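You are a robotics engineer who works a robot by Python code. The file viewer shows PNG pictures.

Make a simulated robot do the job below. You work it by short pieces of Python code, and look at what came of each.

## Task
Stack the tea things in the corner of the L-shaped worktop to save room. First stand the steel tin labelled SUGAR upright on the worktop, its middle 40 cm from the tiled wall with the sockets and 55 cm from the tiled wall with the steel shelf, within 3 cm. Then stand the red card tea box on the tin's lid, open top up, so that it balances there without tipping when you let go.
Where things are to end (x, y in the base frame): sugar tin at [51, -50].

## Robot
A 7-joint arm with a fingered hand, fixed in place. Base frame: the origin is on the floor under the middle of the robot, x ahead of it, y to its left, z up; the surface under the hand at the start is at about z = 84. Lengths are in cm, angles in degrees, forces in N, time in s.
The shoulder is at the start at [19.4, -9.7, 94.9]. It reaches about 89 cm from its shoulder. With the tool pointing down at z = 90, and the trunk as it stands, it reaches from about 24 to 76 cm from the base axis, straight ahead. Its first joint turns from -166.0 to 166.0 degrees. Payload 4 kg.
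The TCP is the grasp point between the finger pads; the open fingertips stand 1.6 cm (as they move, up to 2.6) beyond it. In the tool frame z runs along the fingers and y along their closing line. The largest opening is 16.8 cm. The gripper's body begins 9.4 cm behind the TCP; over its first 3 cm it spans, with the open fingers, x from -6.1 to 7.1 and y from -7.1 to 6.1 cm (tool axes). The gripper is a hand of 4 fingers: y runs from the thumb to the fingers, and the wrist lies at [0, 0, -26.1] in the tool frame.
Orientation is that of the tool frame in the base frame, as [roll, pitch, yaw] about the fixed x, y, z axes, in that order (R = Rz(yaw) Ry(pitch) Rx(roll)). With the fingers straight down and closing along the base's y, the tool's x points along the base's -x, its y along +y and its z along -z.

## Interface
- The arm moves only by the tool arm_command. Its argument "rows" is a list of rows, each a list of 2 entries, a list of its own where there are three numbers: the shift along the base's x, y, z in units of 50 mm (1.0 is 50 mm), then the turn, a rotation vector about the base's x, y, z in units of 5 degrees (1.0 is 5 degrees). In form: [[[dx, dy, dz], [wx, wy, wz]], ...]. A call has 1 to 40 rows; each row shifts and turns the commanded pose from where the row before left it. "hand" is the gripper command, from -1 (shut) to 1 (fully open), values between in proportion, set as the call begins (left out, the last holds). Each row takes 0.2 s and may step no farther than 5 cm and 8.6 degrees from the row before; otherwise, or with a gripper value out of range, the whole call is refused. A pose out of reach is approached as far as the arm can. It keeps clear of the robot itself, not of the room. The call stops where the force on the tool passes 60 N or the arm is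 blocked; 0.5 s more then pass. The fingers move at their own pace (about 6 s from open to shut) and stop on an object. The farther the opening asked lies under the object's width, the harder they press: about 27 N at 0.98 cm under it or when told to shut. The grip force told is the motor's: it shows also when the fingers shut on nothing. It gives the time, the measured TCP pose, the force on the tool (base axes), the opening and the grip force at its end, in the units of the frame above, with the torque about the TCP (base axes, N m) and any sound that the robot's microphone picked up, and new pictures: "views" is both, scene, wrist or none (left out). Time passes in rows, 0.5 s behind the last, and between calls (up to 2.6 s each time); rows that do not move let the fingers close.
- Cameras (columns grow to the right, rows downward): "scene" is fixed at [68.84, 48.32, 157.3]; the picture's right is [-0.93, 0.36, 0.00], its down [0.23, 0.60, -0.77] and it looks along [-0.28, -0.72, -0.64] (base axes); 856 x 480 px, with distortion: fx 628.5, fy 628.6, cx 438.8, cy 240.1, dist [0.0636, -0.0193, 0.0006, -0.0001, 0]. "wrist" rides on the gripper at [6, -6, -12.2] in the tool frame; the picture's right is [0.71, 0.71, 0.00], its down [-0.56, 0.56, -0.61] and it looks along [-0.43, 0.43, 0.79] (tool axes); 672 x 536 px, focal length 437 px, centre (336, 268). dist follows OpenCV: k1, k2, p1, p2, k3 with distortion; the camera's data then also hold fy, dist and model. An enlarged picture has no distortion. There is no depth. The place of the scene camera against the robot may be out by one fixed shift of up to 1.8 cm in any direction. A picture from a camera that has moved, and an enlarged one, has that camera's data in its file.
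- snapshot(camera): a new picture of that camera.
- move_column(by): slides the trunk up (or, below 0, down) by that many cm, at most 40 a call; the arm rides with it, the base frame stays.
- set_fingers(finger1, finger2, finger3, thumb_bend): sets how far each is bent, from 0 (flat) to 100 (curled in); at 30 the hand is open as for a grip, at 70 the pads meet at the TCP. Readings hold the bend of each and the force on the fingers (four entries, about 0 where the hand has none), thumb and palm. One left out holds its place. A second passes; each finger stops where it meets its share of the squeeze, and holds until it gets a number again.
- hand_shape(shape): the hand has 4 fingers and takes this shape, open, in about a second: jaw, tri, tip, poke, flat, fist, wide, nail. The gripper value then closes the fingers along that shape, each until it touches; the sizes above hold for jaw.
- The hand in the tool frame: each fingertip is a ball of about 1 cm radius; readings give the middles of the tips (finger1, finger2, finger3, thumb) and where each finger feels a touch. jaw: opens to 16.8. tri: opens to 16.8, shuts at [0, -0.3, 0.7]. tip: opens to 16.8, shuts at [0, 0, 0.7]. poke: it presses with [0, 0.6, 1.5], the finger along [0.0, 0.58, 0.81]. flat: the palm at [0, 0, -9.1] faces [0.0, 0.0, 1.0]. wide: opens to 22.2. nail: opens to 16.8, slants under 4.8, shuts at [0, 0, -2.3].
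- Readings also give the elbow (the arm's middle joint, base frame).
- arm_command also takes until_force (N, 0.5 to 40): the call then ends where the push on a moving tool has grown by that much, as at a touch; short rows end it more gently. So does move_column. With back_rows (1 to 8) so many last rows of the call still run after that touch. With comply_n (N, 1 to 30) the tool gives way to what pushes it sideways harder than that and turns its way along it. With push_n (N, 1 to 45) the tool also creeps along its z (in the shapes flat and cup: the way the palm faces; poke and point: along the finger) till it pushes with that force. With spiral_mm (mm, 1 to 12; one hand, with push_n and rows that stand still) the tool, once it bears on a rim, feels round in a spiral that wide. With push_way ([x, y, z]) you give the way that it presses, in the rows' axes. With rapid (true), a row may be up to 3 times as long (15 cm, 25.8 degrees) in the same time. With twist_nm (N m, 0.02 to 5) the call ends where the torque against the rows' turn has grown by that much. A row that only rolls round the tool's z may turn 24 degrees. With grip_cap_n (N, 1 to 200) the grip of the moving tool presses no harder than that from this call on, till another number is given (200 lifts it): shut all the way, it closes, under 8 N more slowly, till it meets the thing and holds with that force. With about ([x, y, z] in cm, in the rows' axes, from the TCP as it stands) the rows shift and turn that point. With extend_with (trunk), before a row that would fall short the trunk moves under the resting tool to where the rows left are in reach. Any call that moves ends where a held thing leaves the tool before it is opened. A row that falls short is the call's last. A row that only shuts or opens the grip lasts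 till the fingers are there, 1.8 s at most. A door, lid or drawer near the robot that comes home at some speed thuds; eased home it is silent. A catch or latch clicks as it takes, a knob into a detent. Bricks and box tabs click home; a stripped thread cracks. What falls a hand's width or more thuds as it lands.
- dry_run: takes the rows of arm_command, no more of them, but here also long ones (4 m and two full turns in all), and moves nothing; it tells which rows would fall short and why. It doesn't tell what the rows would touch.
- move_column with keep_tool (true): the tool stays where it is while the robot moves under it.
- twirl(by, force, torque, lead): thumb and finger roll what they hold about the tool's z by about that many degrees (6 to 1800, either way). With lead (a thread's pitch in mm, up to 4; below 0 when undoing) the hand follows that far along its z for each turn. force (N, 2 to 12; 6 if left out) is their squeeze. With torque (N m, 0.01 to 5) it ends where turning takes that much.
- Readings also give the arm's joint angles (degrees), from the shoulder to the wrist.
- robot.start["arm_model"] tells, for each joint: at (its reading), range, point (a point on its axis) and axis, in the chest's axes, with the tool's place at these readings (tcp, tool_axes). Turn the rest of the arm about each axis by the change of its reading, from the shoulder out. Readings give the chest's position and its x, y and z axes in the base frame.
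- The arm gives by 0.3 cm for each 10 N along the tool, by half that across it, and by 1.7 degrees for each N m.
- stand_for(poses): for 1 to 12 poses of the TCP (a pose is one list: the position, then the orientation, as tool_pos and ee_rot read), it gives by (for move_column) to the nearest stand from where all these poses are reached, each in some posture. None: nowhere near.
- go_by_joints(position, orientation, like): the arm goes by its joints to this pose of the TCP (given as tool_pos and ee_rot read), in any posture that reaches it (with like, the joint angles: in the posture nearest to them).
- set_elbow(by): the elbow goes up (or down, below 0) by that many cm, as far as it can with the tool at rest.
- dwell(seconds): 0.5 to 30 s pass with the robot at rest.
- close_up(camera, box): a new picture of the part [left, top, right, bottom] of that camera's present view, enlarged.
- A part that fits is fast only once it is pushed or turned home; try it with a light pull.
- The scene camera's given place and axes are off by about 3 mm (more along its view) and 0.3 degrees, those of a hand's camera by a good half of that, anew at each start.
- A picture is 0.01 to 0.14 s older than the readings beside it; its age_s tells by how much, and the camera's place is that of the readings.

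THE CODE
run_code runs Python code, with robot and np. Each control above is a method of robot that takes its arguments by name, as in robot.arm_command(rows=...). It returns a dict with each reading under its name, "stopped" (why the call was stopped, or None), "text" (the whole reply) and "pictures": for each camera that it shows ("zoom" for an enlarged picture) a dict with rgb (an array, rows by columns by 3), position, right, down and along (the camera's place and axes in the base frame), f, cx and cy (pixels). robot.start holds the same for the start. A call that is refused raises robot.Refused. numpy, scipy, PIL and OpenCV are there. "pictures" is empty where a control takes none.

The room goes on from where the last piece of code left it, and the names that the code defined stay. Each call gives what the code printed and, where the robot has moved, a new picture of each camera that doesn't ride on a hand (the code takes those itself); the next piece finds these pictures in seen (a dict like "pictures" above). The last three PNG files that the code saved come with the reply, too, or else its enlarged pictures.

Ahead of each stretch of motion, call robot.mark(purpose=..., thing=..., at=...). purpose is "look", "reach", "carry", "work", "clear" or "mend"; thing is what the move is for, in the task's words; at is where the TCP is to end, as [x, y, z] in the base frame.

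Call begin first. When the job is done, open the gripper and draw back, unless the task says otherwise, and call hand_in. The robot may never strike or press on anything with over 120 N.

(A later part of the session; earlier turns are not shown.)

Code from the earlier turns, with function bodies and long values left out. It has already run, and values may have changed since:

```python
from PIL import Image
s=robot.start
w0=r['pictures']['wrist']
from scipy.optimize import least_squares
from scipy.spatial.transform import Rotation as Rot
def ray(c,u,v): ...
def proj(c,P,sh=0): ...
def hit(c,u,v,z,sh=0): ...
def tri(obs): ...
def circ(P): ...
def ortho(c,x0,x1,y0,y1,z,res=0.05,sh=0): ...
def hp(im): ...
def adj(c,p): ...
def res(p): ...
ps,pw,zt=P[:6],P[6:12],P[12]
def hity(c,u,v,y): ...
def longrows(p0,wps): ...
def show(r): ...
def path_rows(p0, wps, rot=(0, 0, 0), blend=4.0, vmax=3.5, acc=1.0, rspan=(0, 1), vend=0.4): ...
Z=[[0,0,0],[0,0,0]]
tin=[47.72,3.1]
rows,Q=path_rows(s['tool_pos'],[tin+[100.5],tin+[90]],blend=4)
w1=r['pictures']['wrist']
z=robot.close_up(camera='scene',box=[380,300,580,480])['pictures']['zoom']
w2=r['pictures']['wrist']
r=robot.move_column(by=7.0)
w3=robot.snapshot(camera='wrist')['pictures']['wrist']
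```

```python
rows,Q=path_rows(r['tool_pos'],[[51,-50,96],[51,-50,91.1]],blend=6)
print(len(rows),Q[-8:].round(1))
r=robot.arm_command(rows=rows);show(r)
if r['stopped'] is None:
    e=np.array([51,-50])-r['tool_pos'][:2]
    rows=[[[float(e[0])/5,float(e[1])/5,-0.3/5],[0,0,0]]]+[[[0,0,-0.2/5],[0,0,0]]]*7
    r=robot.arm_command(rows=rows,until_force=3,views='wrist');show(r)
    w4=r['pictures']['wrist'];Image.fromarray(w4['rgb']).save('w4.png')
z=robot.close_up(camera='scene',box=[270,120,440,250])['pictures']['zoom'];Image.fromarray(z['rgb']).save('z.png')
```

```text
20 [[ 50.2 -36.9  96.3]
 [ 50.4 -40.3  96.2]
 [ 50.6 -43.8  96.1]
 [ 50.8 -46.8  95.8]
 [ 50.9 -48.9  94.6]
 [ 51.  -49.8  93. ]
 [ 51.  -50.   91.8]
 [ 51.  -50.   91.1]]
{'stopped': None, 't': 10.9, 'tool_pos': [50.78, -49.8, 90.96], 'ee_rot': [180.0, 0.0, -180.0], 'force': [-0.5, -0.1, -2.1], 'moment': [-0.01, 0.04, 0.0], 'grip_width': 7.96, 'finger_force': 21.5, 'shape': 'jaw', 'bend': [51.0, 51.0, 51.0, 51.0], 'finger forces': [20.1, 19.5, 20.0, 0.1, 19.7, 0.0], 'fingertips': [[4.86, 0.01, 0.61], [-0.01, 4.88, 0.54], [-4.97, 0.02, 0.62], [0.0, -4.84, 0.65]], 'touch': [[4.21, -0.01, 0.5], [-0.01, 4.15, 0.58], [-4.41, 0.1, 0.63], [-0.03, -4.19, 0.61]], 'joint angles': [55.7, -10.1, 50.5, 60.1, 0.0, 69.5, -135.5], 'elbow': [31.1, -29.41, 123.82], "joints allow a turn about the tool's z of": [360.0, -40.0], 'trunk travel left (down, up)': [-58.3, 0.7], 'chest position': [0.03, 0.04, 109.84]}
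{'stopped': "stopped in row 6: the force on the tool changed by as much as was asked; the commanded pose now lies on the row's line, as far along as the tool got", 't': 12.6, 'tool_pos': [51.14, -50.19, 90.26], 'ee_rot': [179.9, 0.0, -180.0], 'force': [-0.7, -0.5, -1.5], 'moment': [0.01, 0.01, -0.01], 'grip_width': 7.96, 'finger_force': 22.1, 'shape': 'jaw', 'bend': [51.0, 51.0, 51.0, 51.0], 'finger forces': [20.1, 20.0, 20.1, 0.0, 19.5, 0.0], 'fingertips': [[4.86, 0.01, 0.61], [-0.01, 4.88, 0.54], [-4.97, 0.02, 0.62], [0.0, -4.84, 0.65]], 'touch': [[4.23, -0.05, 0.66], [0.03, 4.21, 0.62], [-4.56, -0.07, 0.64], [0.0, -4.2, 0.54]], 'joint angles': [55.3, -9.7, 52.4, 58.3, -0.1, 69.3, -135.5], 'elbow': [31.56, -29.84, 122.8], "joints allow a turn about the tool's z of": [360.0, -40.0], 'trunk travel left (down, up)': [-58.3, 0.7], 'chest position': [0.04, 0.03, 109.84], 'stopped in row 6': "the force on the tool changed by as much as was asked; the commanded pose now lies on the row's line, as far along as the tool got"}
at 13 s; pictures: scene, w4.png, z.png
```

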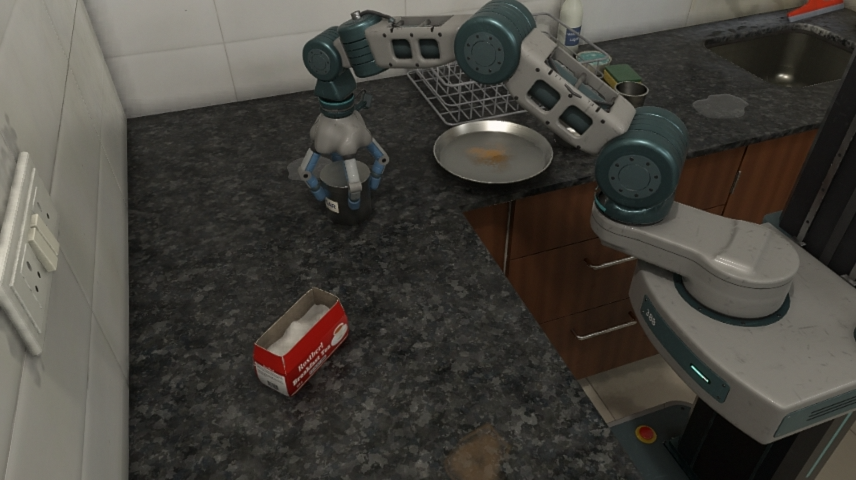

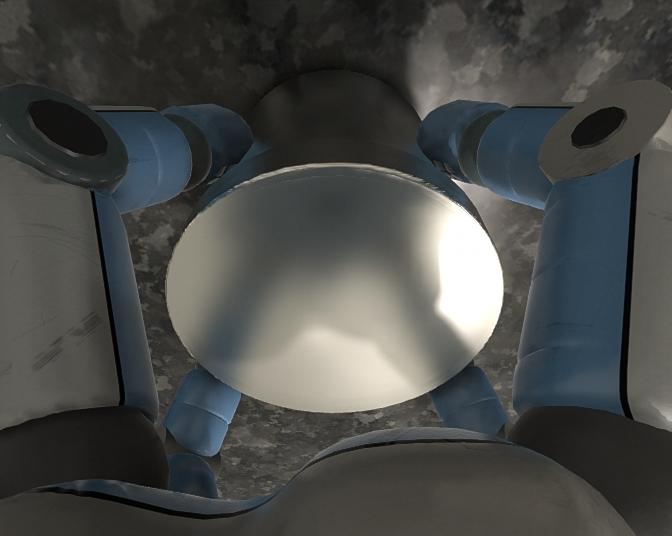

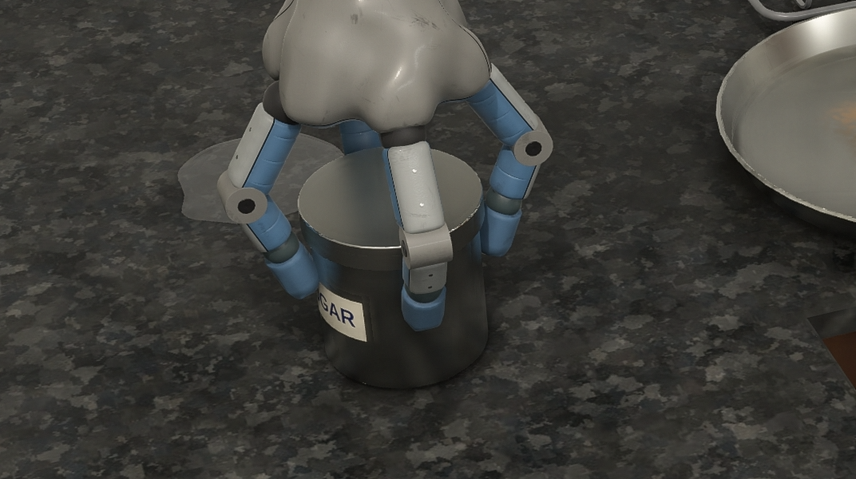

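```python
robot.mark(purpose='clear',thing='sugar tin',at=r['tool_pos'])
r=robot.arm_command(rows=[Z],hand=0.35,views='wrist');show(r)
w5=r['pictures']['wrist']
box=[66.6,-17.2]
assert r['grip_width']>10.3
p=r['tool_pos']
rows,Q=path_rows(p,[[p[0],p[1],99],box+[98.5],box+[88.4]],blend=[4,5],rot=(0,0,39.4),rspan=(0.15,0.76),vmax=3.2)
print(Q.round(1),max(x[1][2]*5 for x in rows))
robot.mark(purpose='reach',thing='red card tea box',at=box+[88.4])
r=robot.arm_command(rows=rows,hand=1,views='wrist');show(r)
w6=r['pictures']['wrist'];Image.fromarray(w6['rgb']).save('w6.png')
z=robot.close_up(camera='scene',box=[210,250,400,420])['pictures']['zoom'];Image.fromarray(z['rgb']).save('z.png')
```

```text
{'stopped': None, 't': 13.8, 'tool_pos': [51.15, -50.2, 90.24], 'ee_rot': [180.0, 0.0, -180.0], 'force': [-0.2, -0.4, -0.2], 'mean force': [-0.12, 0.05, -0.26], 'moment': [-0.02, 0.01, 0.03], 'grip_width': 11.24, 'finger_force': 0.0, 'shape': 'jaw', 'bend': [43.0, 43.0, 43.0, 43.0], 'finger forces': [0.1, 0.0, 0.0, 0.0, 0.0, 0.1], 'fingertips': [[6.54, -0.01, 0.7], [-0.01, 6.59, 0.72], [-6.55, 0.1, 0.78], [0.0, -6.58, 0.51]], 'joint angles': [55.3, -9.7, 52.5, 58.3, 0.0, 69.2, -135.5], 'elbow': [31.56, -29.84, 122.8], "joints allow a turn about the tool's z of": [360.0, -40.0], 'trunk travel left (down, up)': [-58.3, 0.7], 'chest position': [0.03, 0.03, 109.84]}
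[[ 51.2 -50.2  90.2]
 [ 51.2 -50.2  91.1]
 [ 51.2 -50.2  92.9]
 [ 51.2 -50.2  95.7]
 [ 51.8 -48.9  98.3]
 [ 53.  -46.2  98.9]
 [ 54.4 -43.4  98.9]
 [ 55.7 -40.5  98.9]
 [ 57.  -37.7  98.8]
 [ 58.3 -34.9  98.8]
 [ 59.6 -32.1  98.7]
 [ 61.  -29.2  98.7]
 [ 62.3 -26.4  98.6]
 [ 63.6 -23.6  98.6]
 [ 64.9 -20.8  98.5]
 [ 66.1 -18.3  97.2]
 [ 66.6 -17.3  94.5]
 [ 66.6 -17.2  92.1]
 [ 66.6 -17.2  90.3]
 [ 66.6 -17.2  89.1]
 [ 66.6 -17.2  88.4]] 3.879873012623805
{'stopped': None, 't': 18.5, 'tool_pos': [66.83, -17.11, 88.43], 'ee_rot': [179.9, 0.3, -141.0], 'force': [1.1, 0.5, 1.1], 'moment': [0.03, 0.03, 0.0], 'grip_width': 16.74, 'finger_force': 0.1, 'shape': 'jaw', 'bend': [30.0, 29.0, 31.0, 30.0], 'finger forces': [0.0, 1.2, 1.7, 0.0, 0.1, 0.0], 'fingertips': [[9.33, -0.03, 0.79], [-0.01, 9.44, 0.66], [-9.2, 0.0, 0.67], [0.05, -9.42, 0.75]], 'touch': [None, [0.28, 7.09, -3.42], [-7.16, 0.25, -3.47], None], 'joint angles': [38.4, -30.1, 46.5, 72.8, -0.3, 60.6, -137.0], 'elbow': [40.52, -13.5, 125.32], "joints allow a turn about the tool's z of": [320.0, -30.0], 'trunk travel left (down, up)': [-58.3, 0.7], 'chest position': [0.03, 0.03, 109.89]}
at 19 s; pictures: scene, w6.png, z.png
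```

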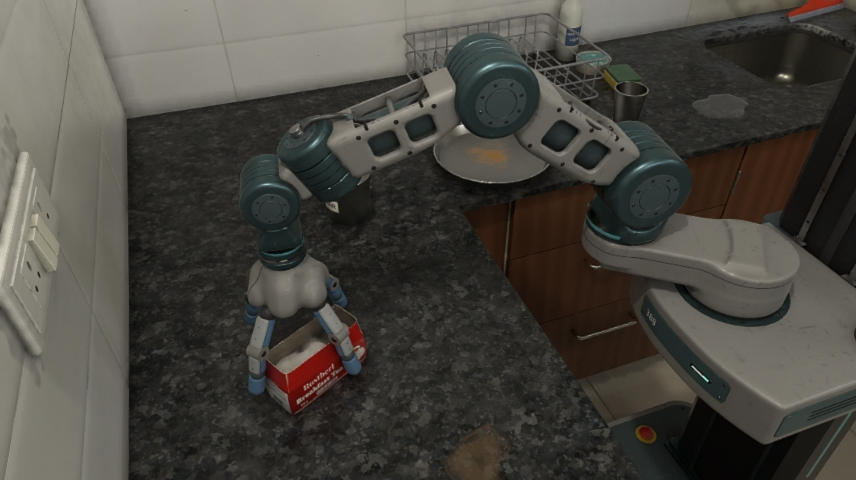

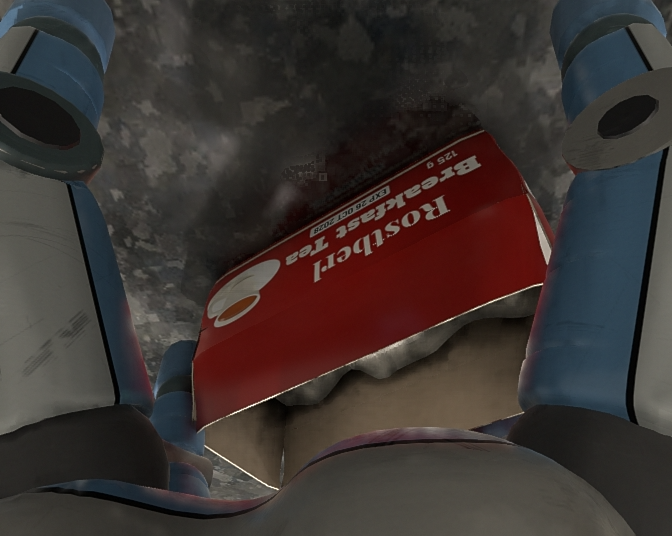

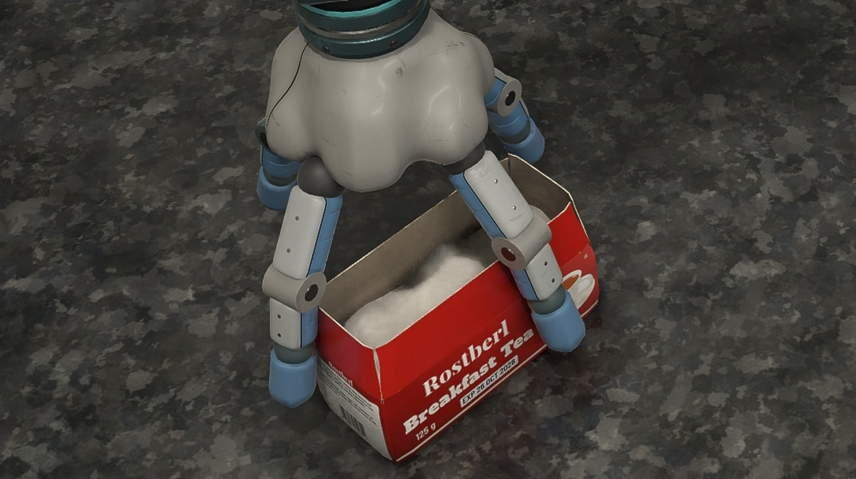

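```python
za=z
ca,cw=adj(za,ps),adj(w6,pw)
for n,q1,q2 in [('top far front',(573,201),(197,431)),('top far back',(510,155),(279,489)),('cup',(572,280),(235,309)),('125g',(428,436),(441,158)),('bottom near',(395,462),(485,130))]:
    X,e=tri([(ca['position'],ray(ca,*q1)),(cw['position'],ray(cw,*q2))]);print(n,X.round(2),np.round(e,2))
for q in [(376,347),(573,201),(510,155),(322,275)]: print(hit(ca,*q,92.15).round(2))
print(hit(ca,395,462,zt),hit(ca,598,300,zt))
print({k:v for k,v in w6.items() if k!='rgb'})
rr=robot.snapshot(camera='wrist');show(rr);w7=rr['pictures']['wrist'];Image.fromarray(w7['rgb']).resize((1344,1072),Image.LANCZOS).save('w7.png')
zb=robot.close_up(camera='scene',box=[240,295,380,420])['pictures']['zoom'];Image.fromarray(zb['rgb']).save('zb.png')
```

```text
top far front [ 64.5  -15.18  94.02] [5.94 5.94]
top far back [ 64.84 -15.68  95.73] [3.44 3.44]
cup [ 65.07 -14.14  88.92] [5.7 5.7]
125g [ 64.8  -14.64  77.67] [3.5 3.5]
bottom near [ 64.75 -15.18  77.46] [5.76 5.76]
[69.76 -8.39 92.15]
[ 58.84 -14.05  92.15]
[ 61.04 -18.35  92.15]
[ 71.4  -13.66  92.15]
[70.16948696 -7.91341682 84.06824037] [ 58.13104252 -14.21038118  84.06824037]
{'position': array([ 65.91, -25.74, 100.54]), 'right': array([-9.947e-01,  1.034e-01, -7.000e-04]), 'down': array([0.0808, 0.7819, 0.6182]), 'along': array([ 0.0645,  0.6149, -0.7859]), 'f': 437.2, 'cx': 336.0, 'cy': 268.0, 'age_s': 0.042}
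{'stopped': None, 'taken': ''}
at 19 s; pictures: w7.png, zb.png
```

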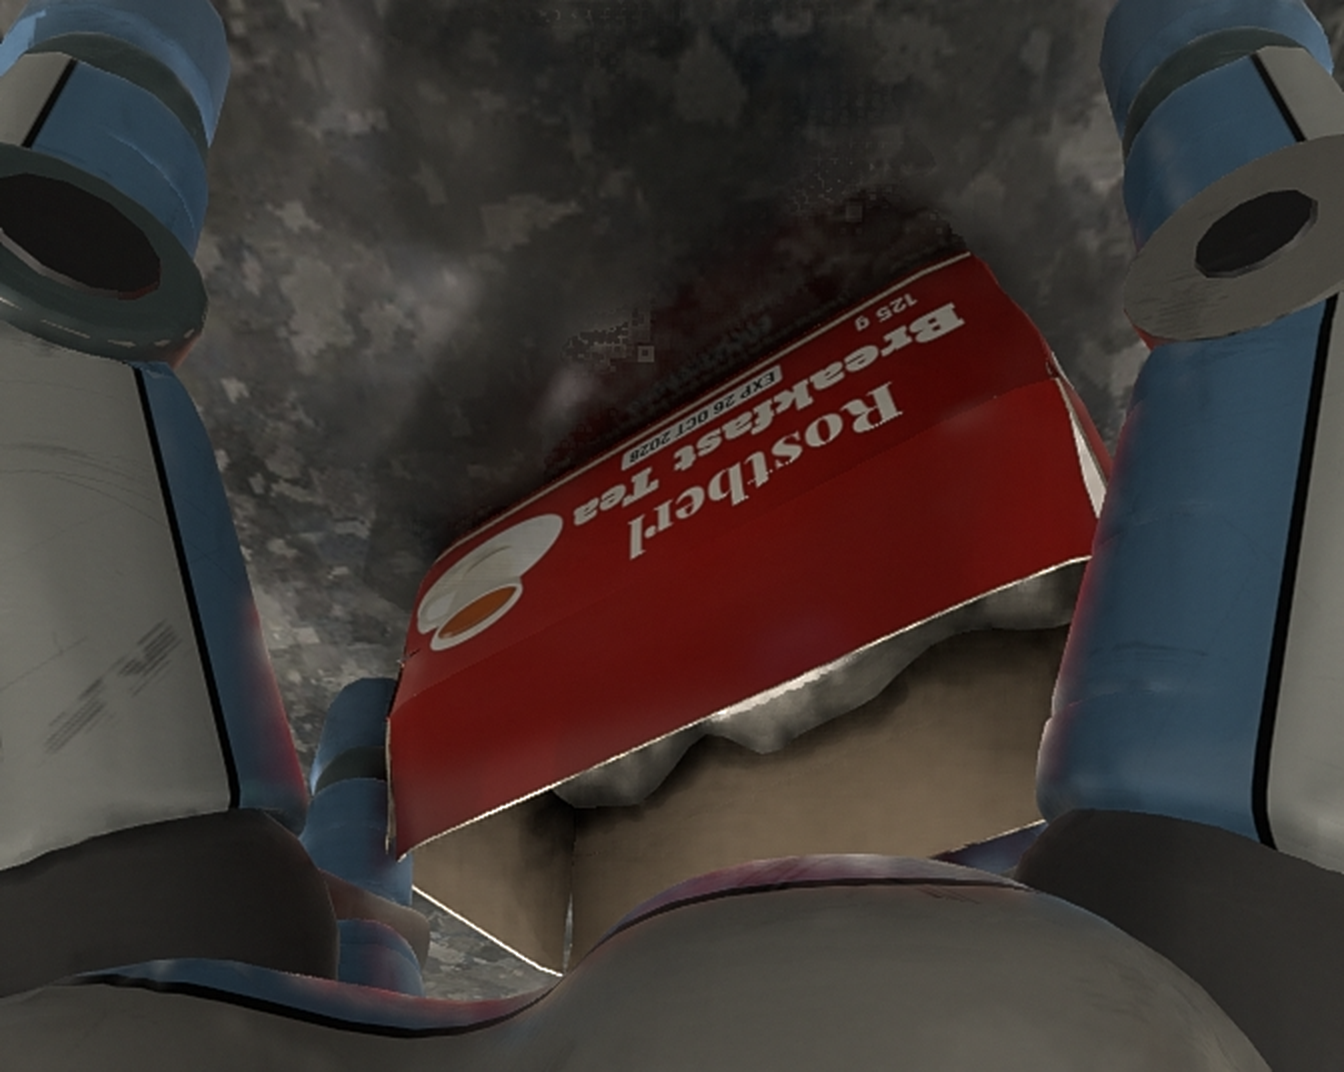

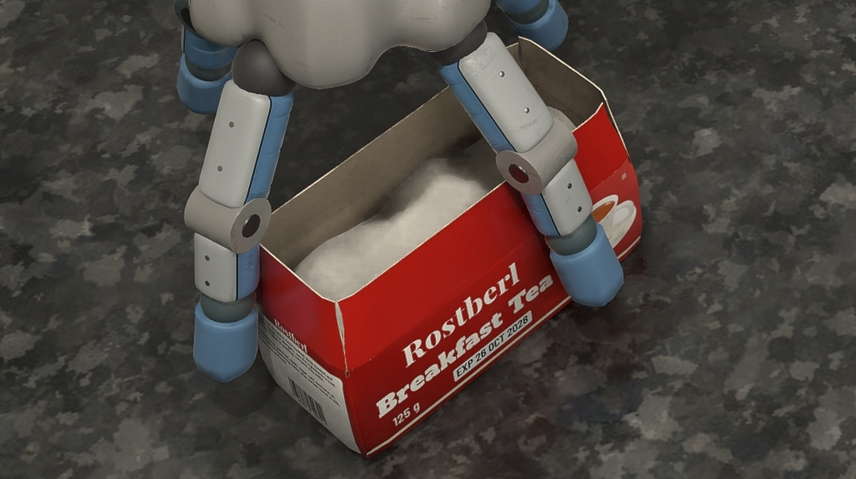

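```python
def frame(c): return np.c_[c['right'],c['down'],c['along']]
def adjw(c):
    Rr=frame(c)@frame(w0).T
    return adj(c,np.r_[Rr@pw[:3],Rr@pw[3:]])
Rb=Rot.from_euler('z',39.4,degrees=True).as_matrix();Ob=np.array([66.6,-17.2,zt])
W={'A':(69.74,-11.5,92.13),'B':(60.27,-19.34,92.18),'C':(63.27,-23.04,92.15),'D':(72.91,-15.15,92.15),'fB':(59.65,-19.23,88.95),'fA':(69.95,-10.86,89.0),'mk':(59.91,-18.86,88.52),'cup':(61.14,-17.71,87.72),'bA':(70.01,-11.05,84.07)}
BM={k:Rb.T@(np.array(v)-Ob) for k,v in W.items()}
for k in('cup','fA','bA','fB'): BM[k+'2']=BM[k]*[-1,-1,1]
print({k:v.round(2) for k,v in BM.items()})
def fitbox(obs,x0):
    def f(x):
        Rr=Rot.from_euler('xyz',x[3:],degrees=True).as_matrix();o=[]
        for c,k,q in obs:
            X=x[:3]+Rr@BM[k];o.append(np.cross(X-c['position'],ray(c,*q)))
        return np.concatenate(o)
    F=least_squares(f,x0,loss='soft_l1',f_scale=0.1);print('res',np.linalg.norm(F.fun.reshape(-1,3),axis=1).round(2));return F.x
cb,cw=adj(zb,ps),adjw(w7)
so=[(cb,'A',(337,301)),(cb,'B',(605,99)),(cb,'C',(520,39)),(cb,'fA',(348,372)),(cb,'mk',(624,176)),(cb,'bA',(367,459)),(cb,'fB',(629,160))]
wo=[(cw,'cup2',(236,308)),(cw,'fA2',(529,188)),(cw,'bA2',(485,126)),(cw,'D',(200,432)),(cw,'A',(281,487))]
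for o in (so,wo,so+wo): xb=fitbox(o,np.r_[65,-14,zt,0,0,27]);print(xb.round(2))
Rr=Rot.from_euler('xyz',xb[3:],degrees=True).as_matrix()
print('bottom corners',[(xb[:3]+Rr@[a*6.6,b*2.7,0]).round(2) for a in(1,-1) for b in(1,-1)])
print('top corners',[(xb[:3]+Rr@BM[k]).round(2) for k in 'ABCD'])
Rt=Rot.from_euler('xyz',r['ee_rot'],degrees=True).as_matrix()
print('touch',[(r['tool_pos']+Rt@t).round(2) for t in r['touch'] if t],[(Rr.T@(r['tool_pos']+Rt@t-xb[:3])).round(2) for t in r['touch'] if t])
print('tips',[(r['tool_pos']+Rt@t).round(2) for t in r['fingertips']])
```

```text
{'A': array([6.04, 2.41, 8.06]), 'B': array([-6.25,  2.36,  8.11]), 'C': array([-6.28, -2.4 ,  8.08]), 'D': array([ 6.18, -2.42,  8.08]), 'fB': array([-6.66,  2.84,  4.88]), 'fA': array([6.61, 2.77, 4.93]), 'mk': array([-6.22,  2.96,  4.45]), 'cup': array([-4.54,  3.07,  3.65]), 'bA': array([6.54, 2.59, 0.  ]), 'cup2': array([ 4.54, -3.07,  3.65]), 'fA2': array([-6.61, -2.77,  4.93]), 'bA2': array([-6.54, -2.59,  0.  ]), 'fB2': array([ 6.66, -2.84,  4.88])}
res [0.06 0.   0.04 0.1  0.02 0.04 0.03]
[ 65.55 -12.79  84.43   1.23  -0.49  27.93]
res [0.03 0.05 0.06 0.28 0.13]
[ 65.61 -13.79  84.21  -1.32   0.32  27.89]
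res [0.1  0.04 0.01 0.05 0.06 0.24 0.04 0.19 0.06 0.26 0.16 0.24]
[ 65.56 -13.45  83.97  -0.48  -0.2   27.7 ]
bottom corners [array([70.14, -7.99, 83.97]), array([ 72.65, -12.77,  84.02]), array([ 58.46, -14.13,  83.93]), array([ 60.97, -18.91,  83.97])]
top corners [array([69.73, -8.46, 92.03]), array([ 58.87, -14.21,  92.04]), array([ 61.05, -18.45,  92.05]), array([ 72.09, -12.67,  92.09])]
touch [array([ 62.14, -11.79,  91.86]), array([ 72.23, -12.43,  91.94])] [array([-2.23,  2.99,  7.92]), array([ 6.41, -2.26,  7.93])]
tips [array([ 59.6 , -23.  ,  87.59]), array([60.9 , -9.76, 87.79]), array([ 73.98, -11.32,  87.81]), array([ 72.72, -24.46,  87.66])]
at 19 s; pictures: none, as the robot has not moved
```

```python
box=[65.57,-13.5];u=np.array([np.cos(np.radians(27.8)),np.sin(np.radians(27.8)),0])
cmd=np.array([66.67,-17.2,88.4]);d=np.array(box+[88.4])-cmd
f=np.array([0,.05,.15,.3,.47,.64,.8,.93,1]);g=np.array([0,.2,.3,.28,.22,.15,.08,.03,0])
Q=cmd+np.outer(f,d)+np.outer(g,u)
rows=[[[float(x) for x in q/5],[0,0,float(-11.6*df/5)]] for q,df in zip(np.diff(Q,axis=0),np.diff(f))]
robot.mark(purpose='mend',thing='red card tea box',at=box+[88.4])
r=robot.arm_command(rows=rows,views='wrist');show(r);cmd=Q[-1]
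w8=r['pictures']['wrist'];Image.fromarray(w8['rgb']).resize((1344,1072),Image.LANCZOS).save('w8.png')
zc=robot.close_up(camera='scene',box=[240,295,380,420])['pictures']['zoom'];Image.fromarray(zc['rgb']).save('zc.png')
```

```text
{'stopped': None, 't': 20.6, 'tool_pos': [65.5, -13.32, 88.45], 'ee_rot': [-179.9, 0.1, -152.3], 'force': [-0.3, 0.3, -0.1], 'moment': [-0.01, 0.02, -0.02], 'grip_width': 16.74, 'finger_force': 0.1, 'shape': 'jaw', 'bend': [30.0, 30.0, 30.0, 30.0], 'finger forces': [0.1, 0.0, 0.0, 0.0, 0.0, 0.0], 'fingertips': [[9.33, -0.03, 0.79], [-0.03, 9.29, 0.64], [-9.26, 0.0, 0.74], [0.05, -9.42, 0.75]], 'joint angles': [37.0, -32.7, 42.1, 80.6, 0.1, 57.2, -122.0], 'elbow': [39.62, -11.59, 127.08], "joints allow a turn about the tool's z of": [310.0, -50.0], 'trunk travel left (down, up)': [-58.3, 0.7], 'chest position': [-0.04, -0.03, 109.95]}
at 21 s; pictures: scene, w8.png, zc.png
```

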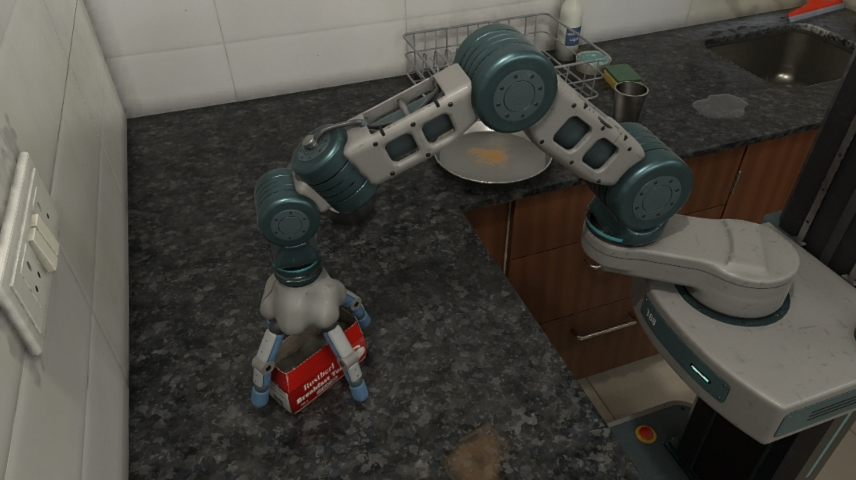

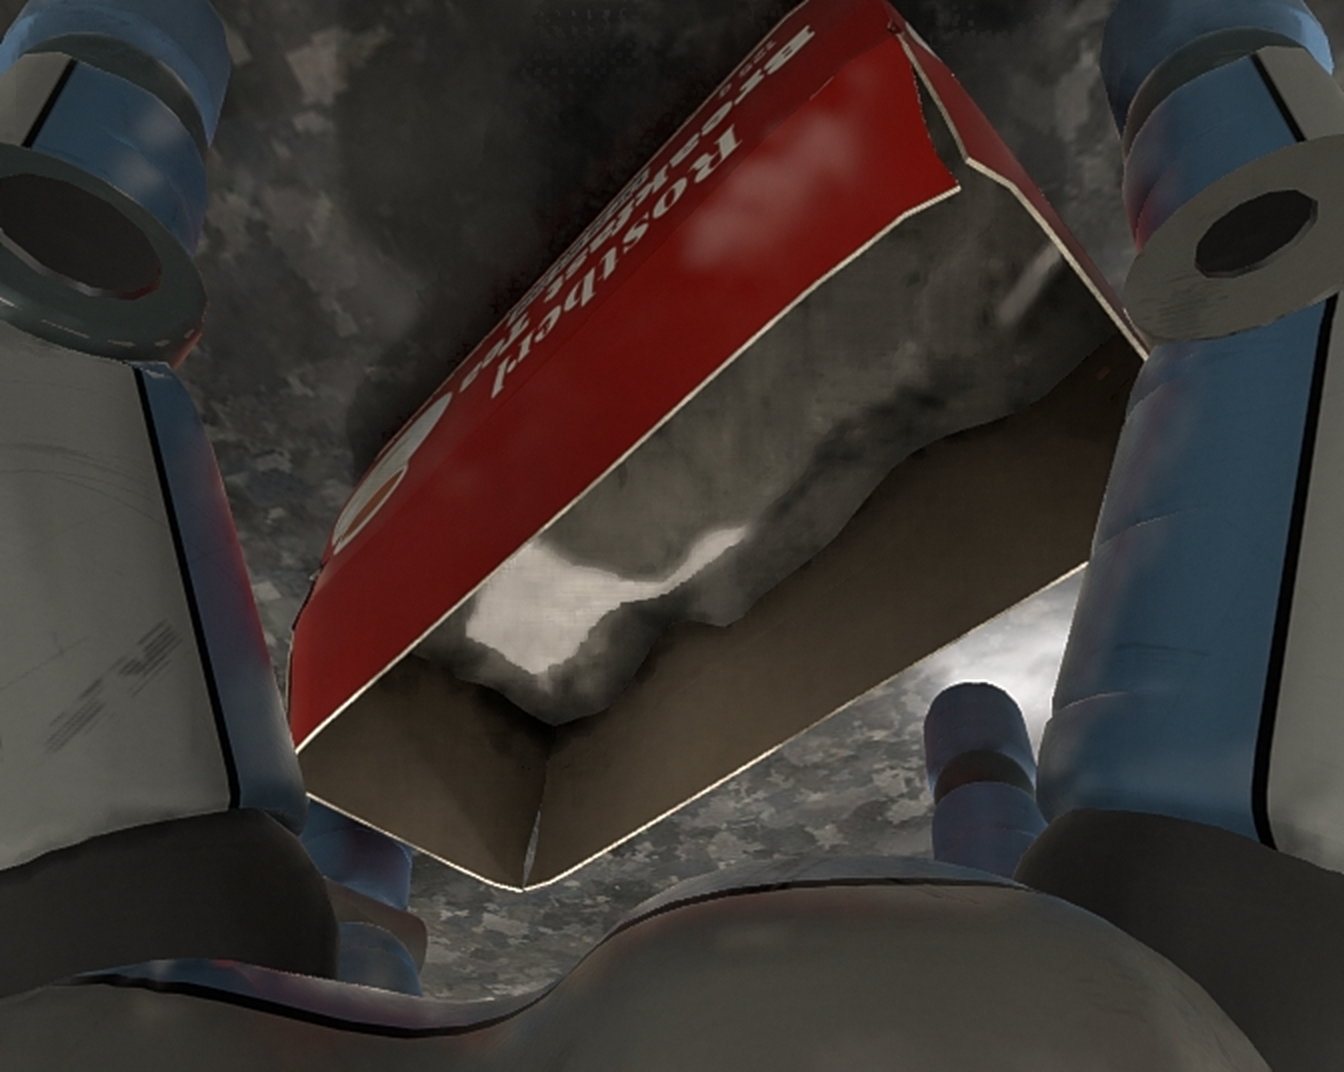

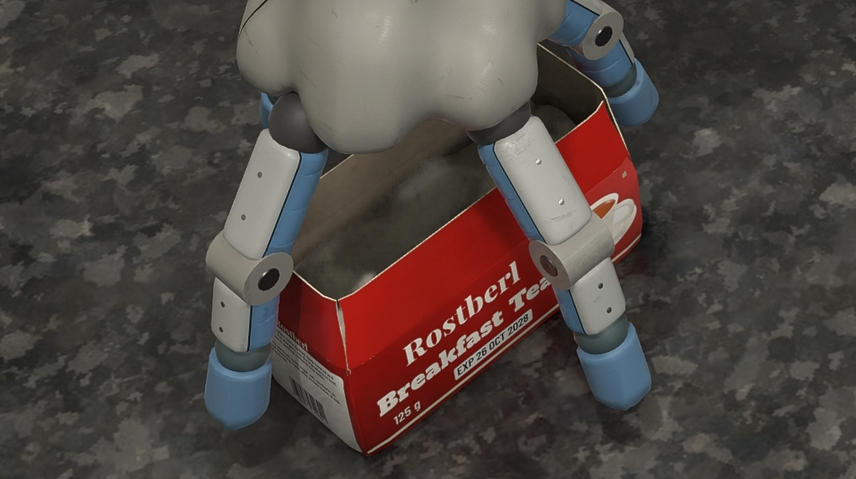

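```python
robot.mark(purpose='reach',thing='red card tea box',at=box+[88.4])
r=robot.arm_command(rows=[Z]*12,hand=-1,grip_cap_n=6,views='wrist');show(r)
w9=r['pictures']['wrist'];Image.fromarray(w9['rgb']).resize((1344,1072),Image.LANCZOS).save('w9.png')
zc=robot.close_up(camera='scene',box=[240,295,380,420])['pictures']['zoom'];Image.fromarray(zc['rgb']).save('zc.png')
```

```text
{'stopped': None, 't': 26.8, 'tool_pos': [65.5, -13.36, 88.42], 'ee_rot': [-179.9, 0.1, -152.2], 'force': [0.5, 0.2, 0.6], 'mean force': [0.05, -0.16, 0.05], 'moment': [0.0, 0.03, 0.0], 'grip_width': 8.81, 'finger_force': 5.4, 'shape': 'jaw', 'bend': [37.0, 55.0, 38.0, 56.0], 'finger forces': [4.0, 4.5, 4.4, 0.1, 5.6, 0.0], 'fingertips': [[7.94, 0.02, 0.61], [0.07, 4.08, 0.61], [-7.8, 0.0, 0.75], [-0.04, -3.9, 0.71]], 'touch': [[7.17, 0.06, 0.03], [0.0, 3.39, 0.73], [-6.92, -0.04, 0.21], [-0.04, -3.05, 0.59]], 'joint angles': [37.0, -32.7, 42.2, 80.5, 0.0, 57.2, -122.1], 'elbow': [39.62, -11.59, 127.08], "joints allow a turn about the tool's z of": [310.0, -50.0], 'trunk travel left (down, up)': [-58.3, 0.7], 'chest position': [-0.05, -0.04, 109.95]}
at 27 s; pictures: scene, w9.png, zc.png
```

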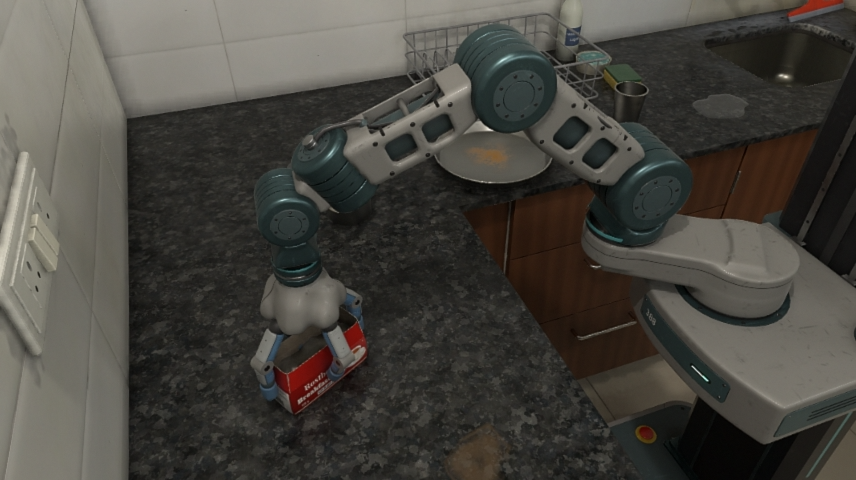

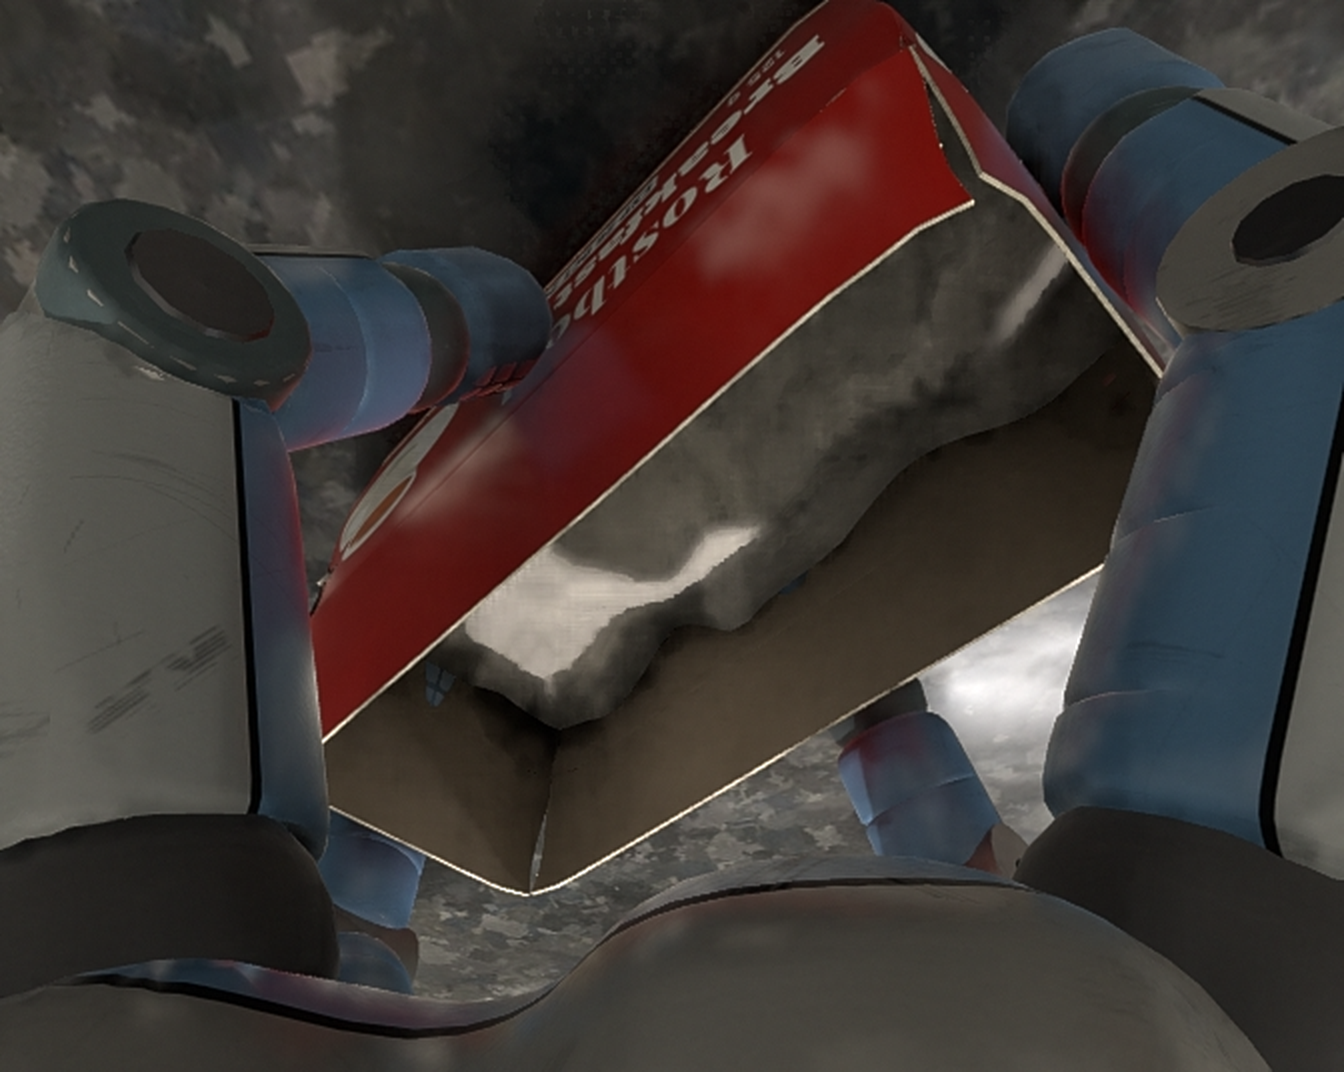

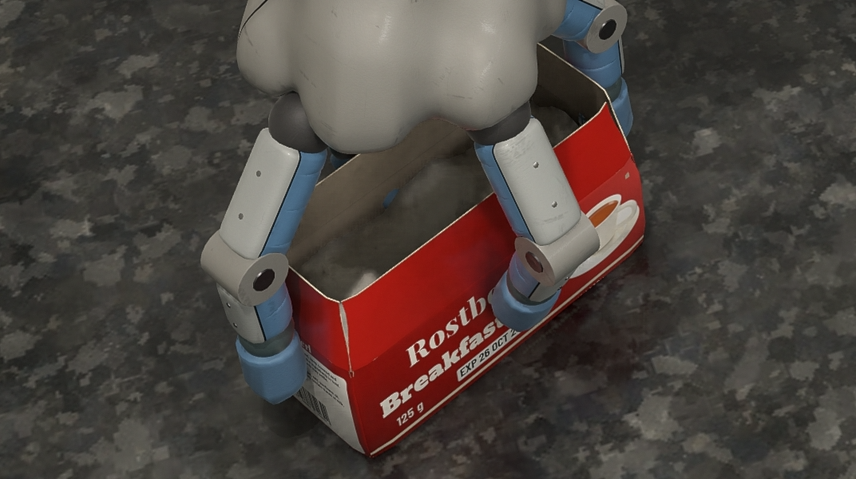

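```python
tin2=[51.1,-50.15]
dr=robot.dry_run(rows=longrows(cmd,[[cmd[0],cmd[1],95,0],[60,-27,101.5,-4],tin2+[101,-4],tin2+[97.6,0],tin2+[104.5,0],[46,-40,108,0],[46,-25,109,0]]))['text'];print(dr)
assert dr.startswith('every')
rows,Q=path_rows(cmd,[[cmd[0],cmd[1],95],[60,-27.5,101.5],tin2+[100.8]],blend=[4,5],rot=(0,0,-7.8),rspan=(0.15,0.8),vmax=2.2,acc=0.45,vend=0.2)
print(len(rows),Q.round(1))
robot.mark(purpose='carry',thing='red card tea box',at=tin2+[97.7])
r=robot.arm_command(rows=rows,views='wrist');show(r);cmd=Q[-1]
w10=r['pictures']['wrist'];Image.fromarray(w10['rgb']).resize((1344,1072),Image.LANCZOS).save('w10.png')
zd=robot.close_up(camera='scene',box=[270,85,420,235])['pictures']['zoom'];Image.fromarray(zd['rgb']).save('zd.png')
Image.fromarray(w5['rgb']).save('w5.png')
```

```text
every row is in reach
fingertips at the last pose, as now bent (base frame): [[38.5, -27.6, 108.3], [44.6, -21.0, 108.4], [53.2, -22.3, 108.2], [47.3, -28.6, 108.3]]
27 [[ 65.6 -13.5  88.4]
 [ 65.6 -13.5  89. ]
 [ 65.6 -13.5  90. ]
 [ 65.6 -13.5  91.4]
 [ 65.4 -13.8  93.3]
 [ 65.  -14.8  95.1]
 [ 64.4 -16.4  96.3]
 [ 63.7 -18.2  97.2]
 [ 63.  -20.   98. ]
 [ 62.3 -21.8  98.9]
 [ 61.5 -23.7  99.7]
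 [ 60.8 -25.5 100.4]
 [ 60.  -27.4 100.9]
 [ 59.3 -29.4 101.2]
 [ 58.5 -31.4 101.4]
 [ 57.7 -33.3 101.3]
 [ 56.9 -35.3 101.3]
 [ 56.2 -37.3 101.2]
 [ 55.4 -39.3 101.1]
 [ 54.6 -41.2 101.1]
 [ 53.8 -43.2 101. ]
 [ 53.2 -44.9 101. ]
 [ 52.6 -46.3 100.9]
 [ 52.1 -47.6 100.9]
 [ 51.7 -48.6 100.8]
 [ 51.4 -49.3 100.8]
 [ 51.2 -49.9 100.8]
 [ 51.1 -50.2 100.8]]
{'stopped': None, 't': 32.5, 'tool_pos': [50.94, -50.16, 100.77], 'ee_rot': [179.8, 0.1, -160.1], 'force': [0.4, 0.4, -1.3], 'moment': [-0.03, -0.03, 0.02], 'grip_width': 8.7, 'finger_force': 6.2, 'shape': 'jaw', 'bend': [37.0, 55.0, 38.0, 56.0], 'finger forces': [4.0, 4.3, 4.2, 0.1, 5.3, 0.0], 'fingertips': [[7.94, 0.02, 0.61], [-0.01, 4.11, 0.62], [-7.8, 0.0, 0.75], [-0.04, -3.9, 0.71]], 'touch': [[7.05, -0.02, -0.01], [-0.01, 3.44, 0.67], [-6.91, -0.01, 0.17], [0.06, -3.14, 0.65]], 'joint angles': [54.2, -7.8, 48.7, 43.7, -1.8, 87.6, -154.5], 'elbow': [30.99, -29.25, 124.61], "joints allow a turn about the tool's z of": [350.0, -40.0], 'trunk travel left (down, up)': [-58.3, 0.7], 'chest position': [-0.05, -0.06, 109.95]}
at 33 s; pictures: scene, w10.png, zd.png, w5.png
```

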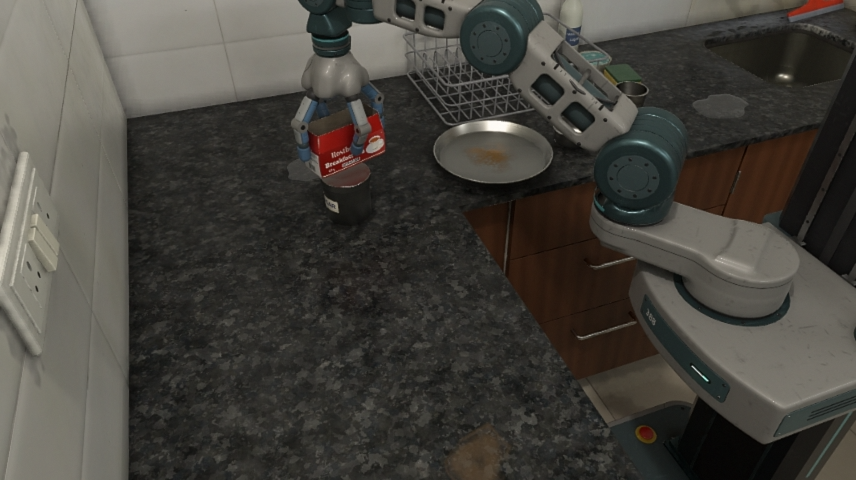

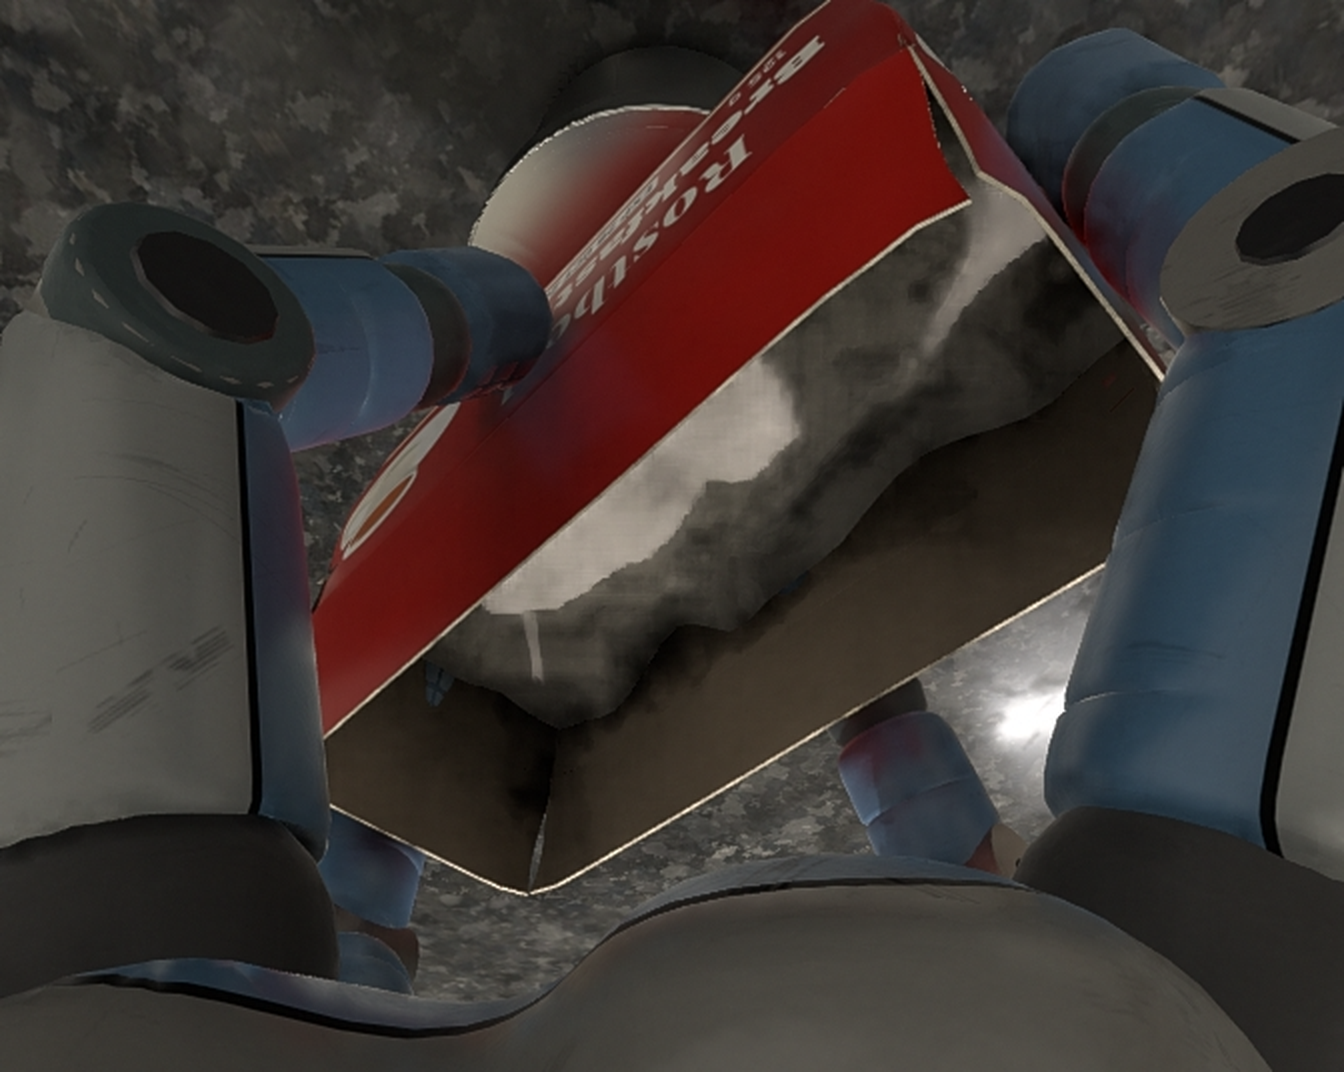

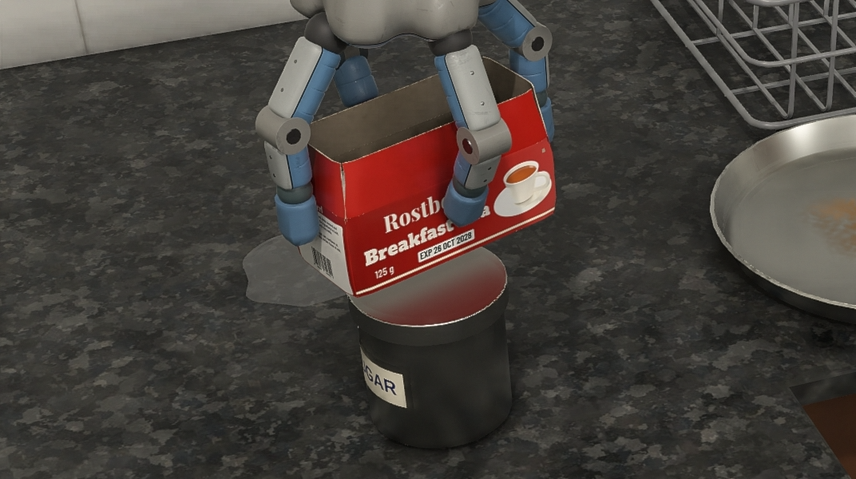

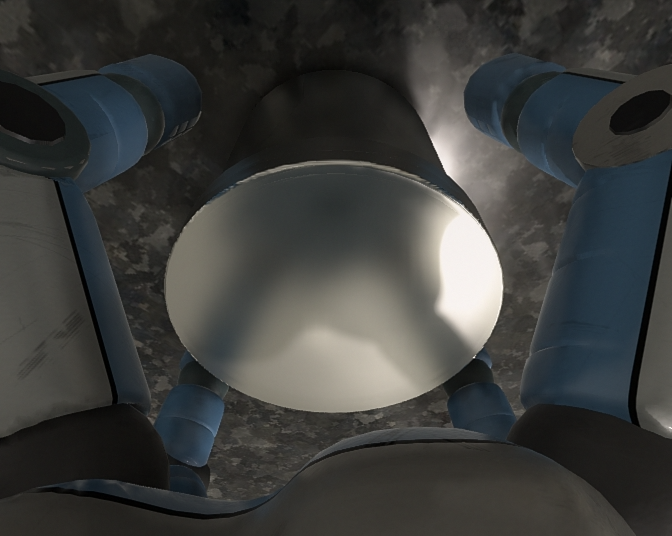

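```python
cd,cw=adj(zd,ps),adjw(w10)
def circ_r(P,rad):
    F=least_squares(lambda c:np.linalg.norm(P[:,:2]-c,axis=1)-rad,[51,-50]);return F.x.round(2),F.fun.std().round(3)
print('lid wrist',circ_r(np.array([hit(cw,a/2,b/2,93.33) for a,b in [(472,238),(490,197),(525,155),(570,125),(620,108),(665,105),(705,111)]]),4.59))
print('lid scene',circ(np.array([hit(cd,*q,93.33) for q in [(352,302),(380,321),(420,327),(465,319),(495,301),(507,277),(495,255)]])))
print('lid w5',circ(np.array([hit(adjw(w5),*q,93.33) for q in [(165,285),(185,225),(250,178),(333,161),(420,178),(482,225),(503,285),(480,350),(420,396),(333,412),(250,396),(190,352)]])))
print('box',fitbox([(cd,'A',(342,163)),(cd,'B',(532,86)),(cd,'fA',(347,218)),(cd,'mk',(543,150)),(cd,'bA',(354,297)),(cd,'cup',(521,172)),(cw,'A',(265,446)),(cw,'D',(163,370)),(cw,'fA2',(454,22)),(cw,'C',(487,95))],np.r_[51,-50,96.4,0,0,20]).round(2))
```

```text
lid wrist (array([ 51.32, -50.  ]), np.float64(0.005))
lid scene (array([ 51.4 , -49.81]), np.float64(4.59), np.float64(0.015))
lid w5 (array([ 51.27, -50.09]), np.float64(4.63), np.float64(0.019))
res [0.08 0.06 0.14 0.05 0.14 0.03 0.15 0.7  0.18 0.08]
box [ 50.95 -49.89  96.34   0.53   0.12  19.63]
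at 33 s; pictures: none, as the robot has not moved
```

```python
rows=[[[0.05/5,0,-0.45/5],[0,0,0]]]*5+[[[0,0,-0.3/5],[0,0,0]]]+[[[0,0,-0.13/5],[0,0,0]]]*9
robot.mark(purpose='carry',thing='red card tea box',at=[51.3,-50.15,97.7])
r=robot.arm_command(rows=rows,until_force=2.2,views='wrist');show(r)
w11=r['pictures']['wrist'];Image.fromarray(w11['rgb']).save('w11.png')
ze=robot.close_up(camera='scene',box=[270,85,420,235])['pictures']['zoom'];Image.fromarray(ze['rgb']).save('ze.png')
```

```text
{'stopped': "stopped in row 12: the force on the tool changed by as much as was asked; the commanded pose now lies on the row's line, as far along as the tool got", 't': 35.4, 'tool_pos': [51.34, -49.97, 97.8], 'ee_rot': [179.8, 0.1, -160.1], 'force': [-0.4, 0.0, -1.8], 'moment': [0.01, -0.02, -0.02], 'grip_width': 8.7, 'finger_force': 6.6, 'shape': 'jaw', 'bend': [37.0, 55.0, 38.0, 56.0], 'finger forces': [4.0, 4.4, 4.1, 0.0, 5.2, 0.0], 'fingertips': [[7.94, 0.02, 0.61], [-0.01, 4.11, 0.62], [-7.8, 0.0, 0.75], [-0.04, -3.9, 0.71]], 'touch': [[7.04, 0.02, -0.06], [-0.04, 3.45, 0.66], [-6.91, 0.0, 0.19], [0.02, -3.2, 0.68]], 'joint angles': [60.2, -16.3, 50.5, 46.5, -0.7, 83.0, -153.2], 'elbow': [30.42, -30.02, 123.85], "joints allow a turn about the tool's z of": [360.0, -50.0], 'trunk travel left (down, up)': [-58.3, 0.7], 'chest position': [-0.05, -0.05, 109.93], 'stopped in row 12': "the force on the tool changed by as much as was asked; the commanded pose now lies on the row's line, as far along as the tool got"}
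at 35 s; pictures: scene, w11.png, ze.png
```

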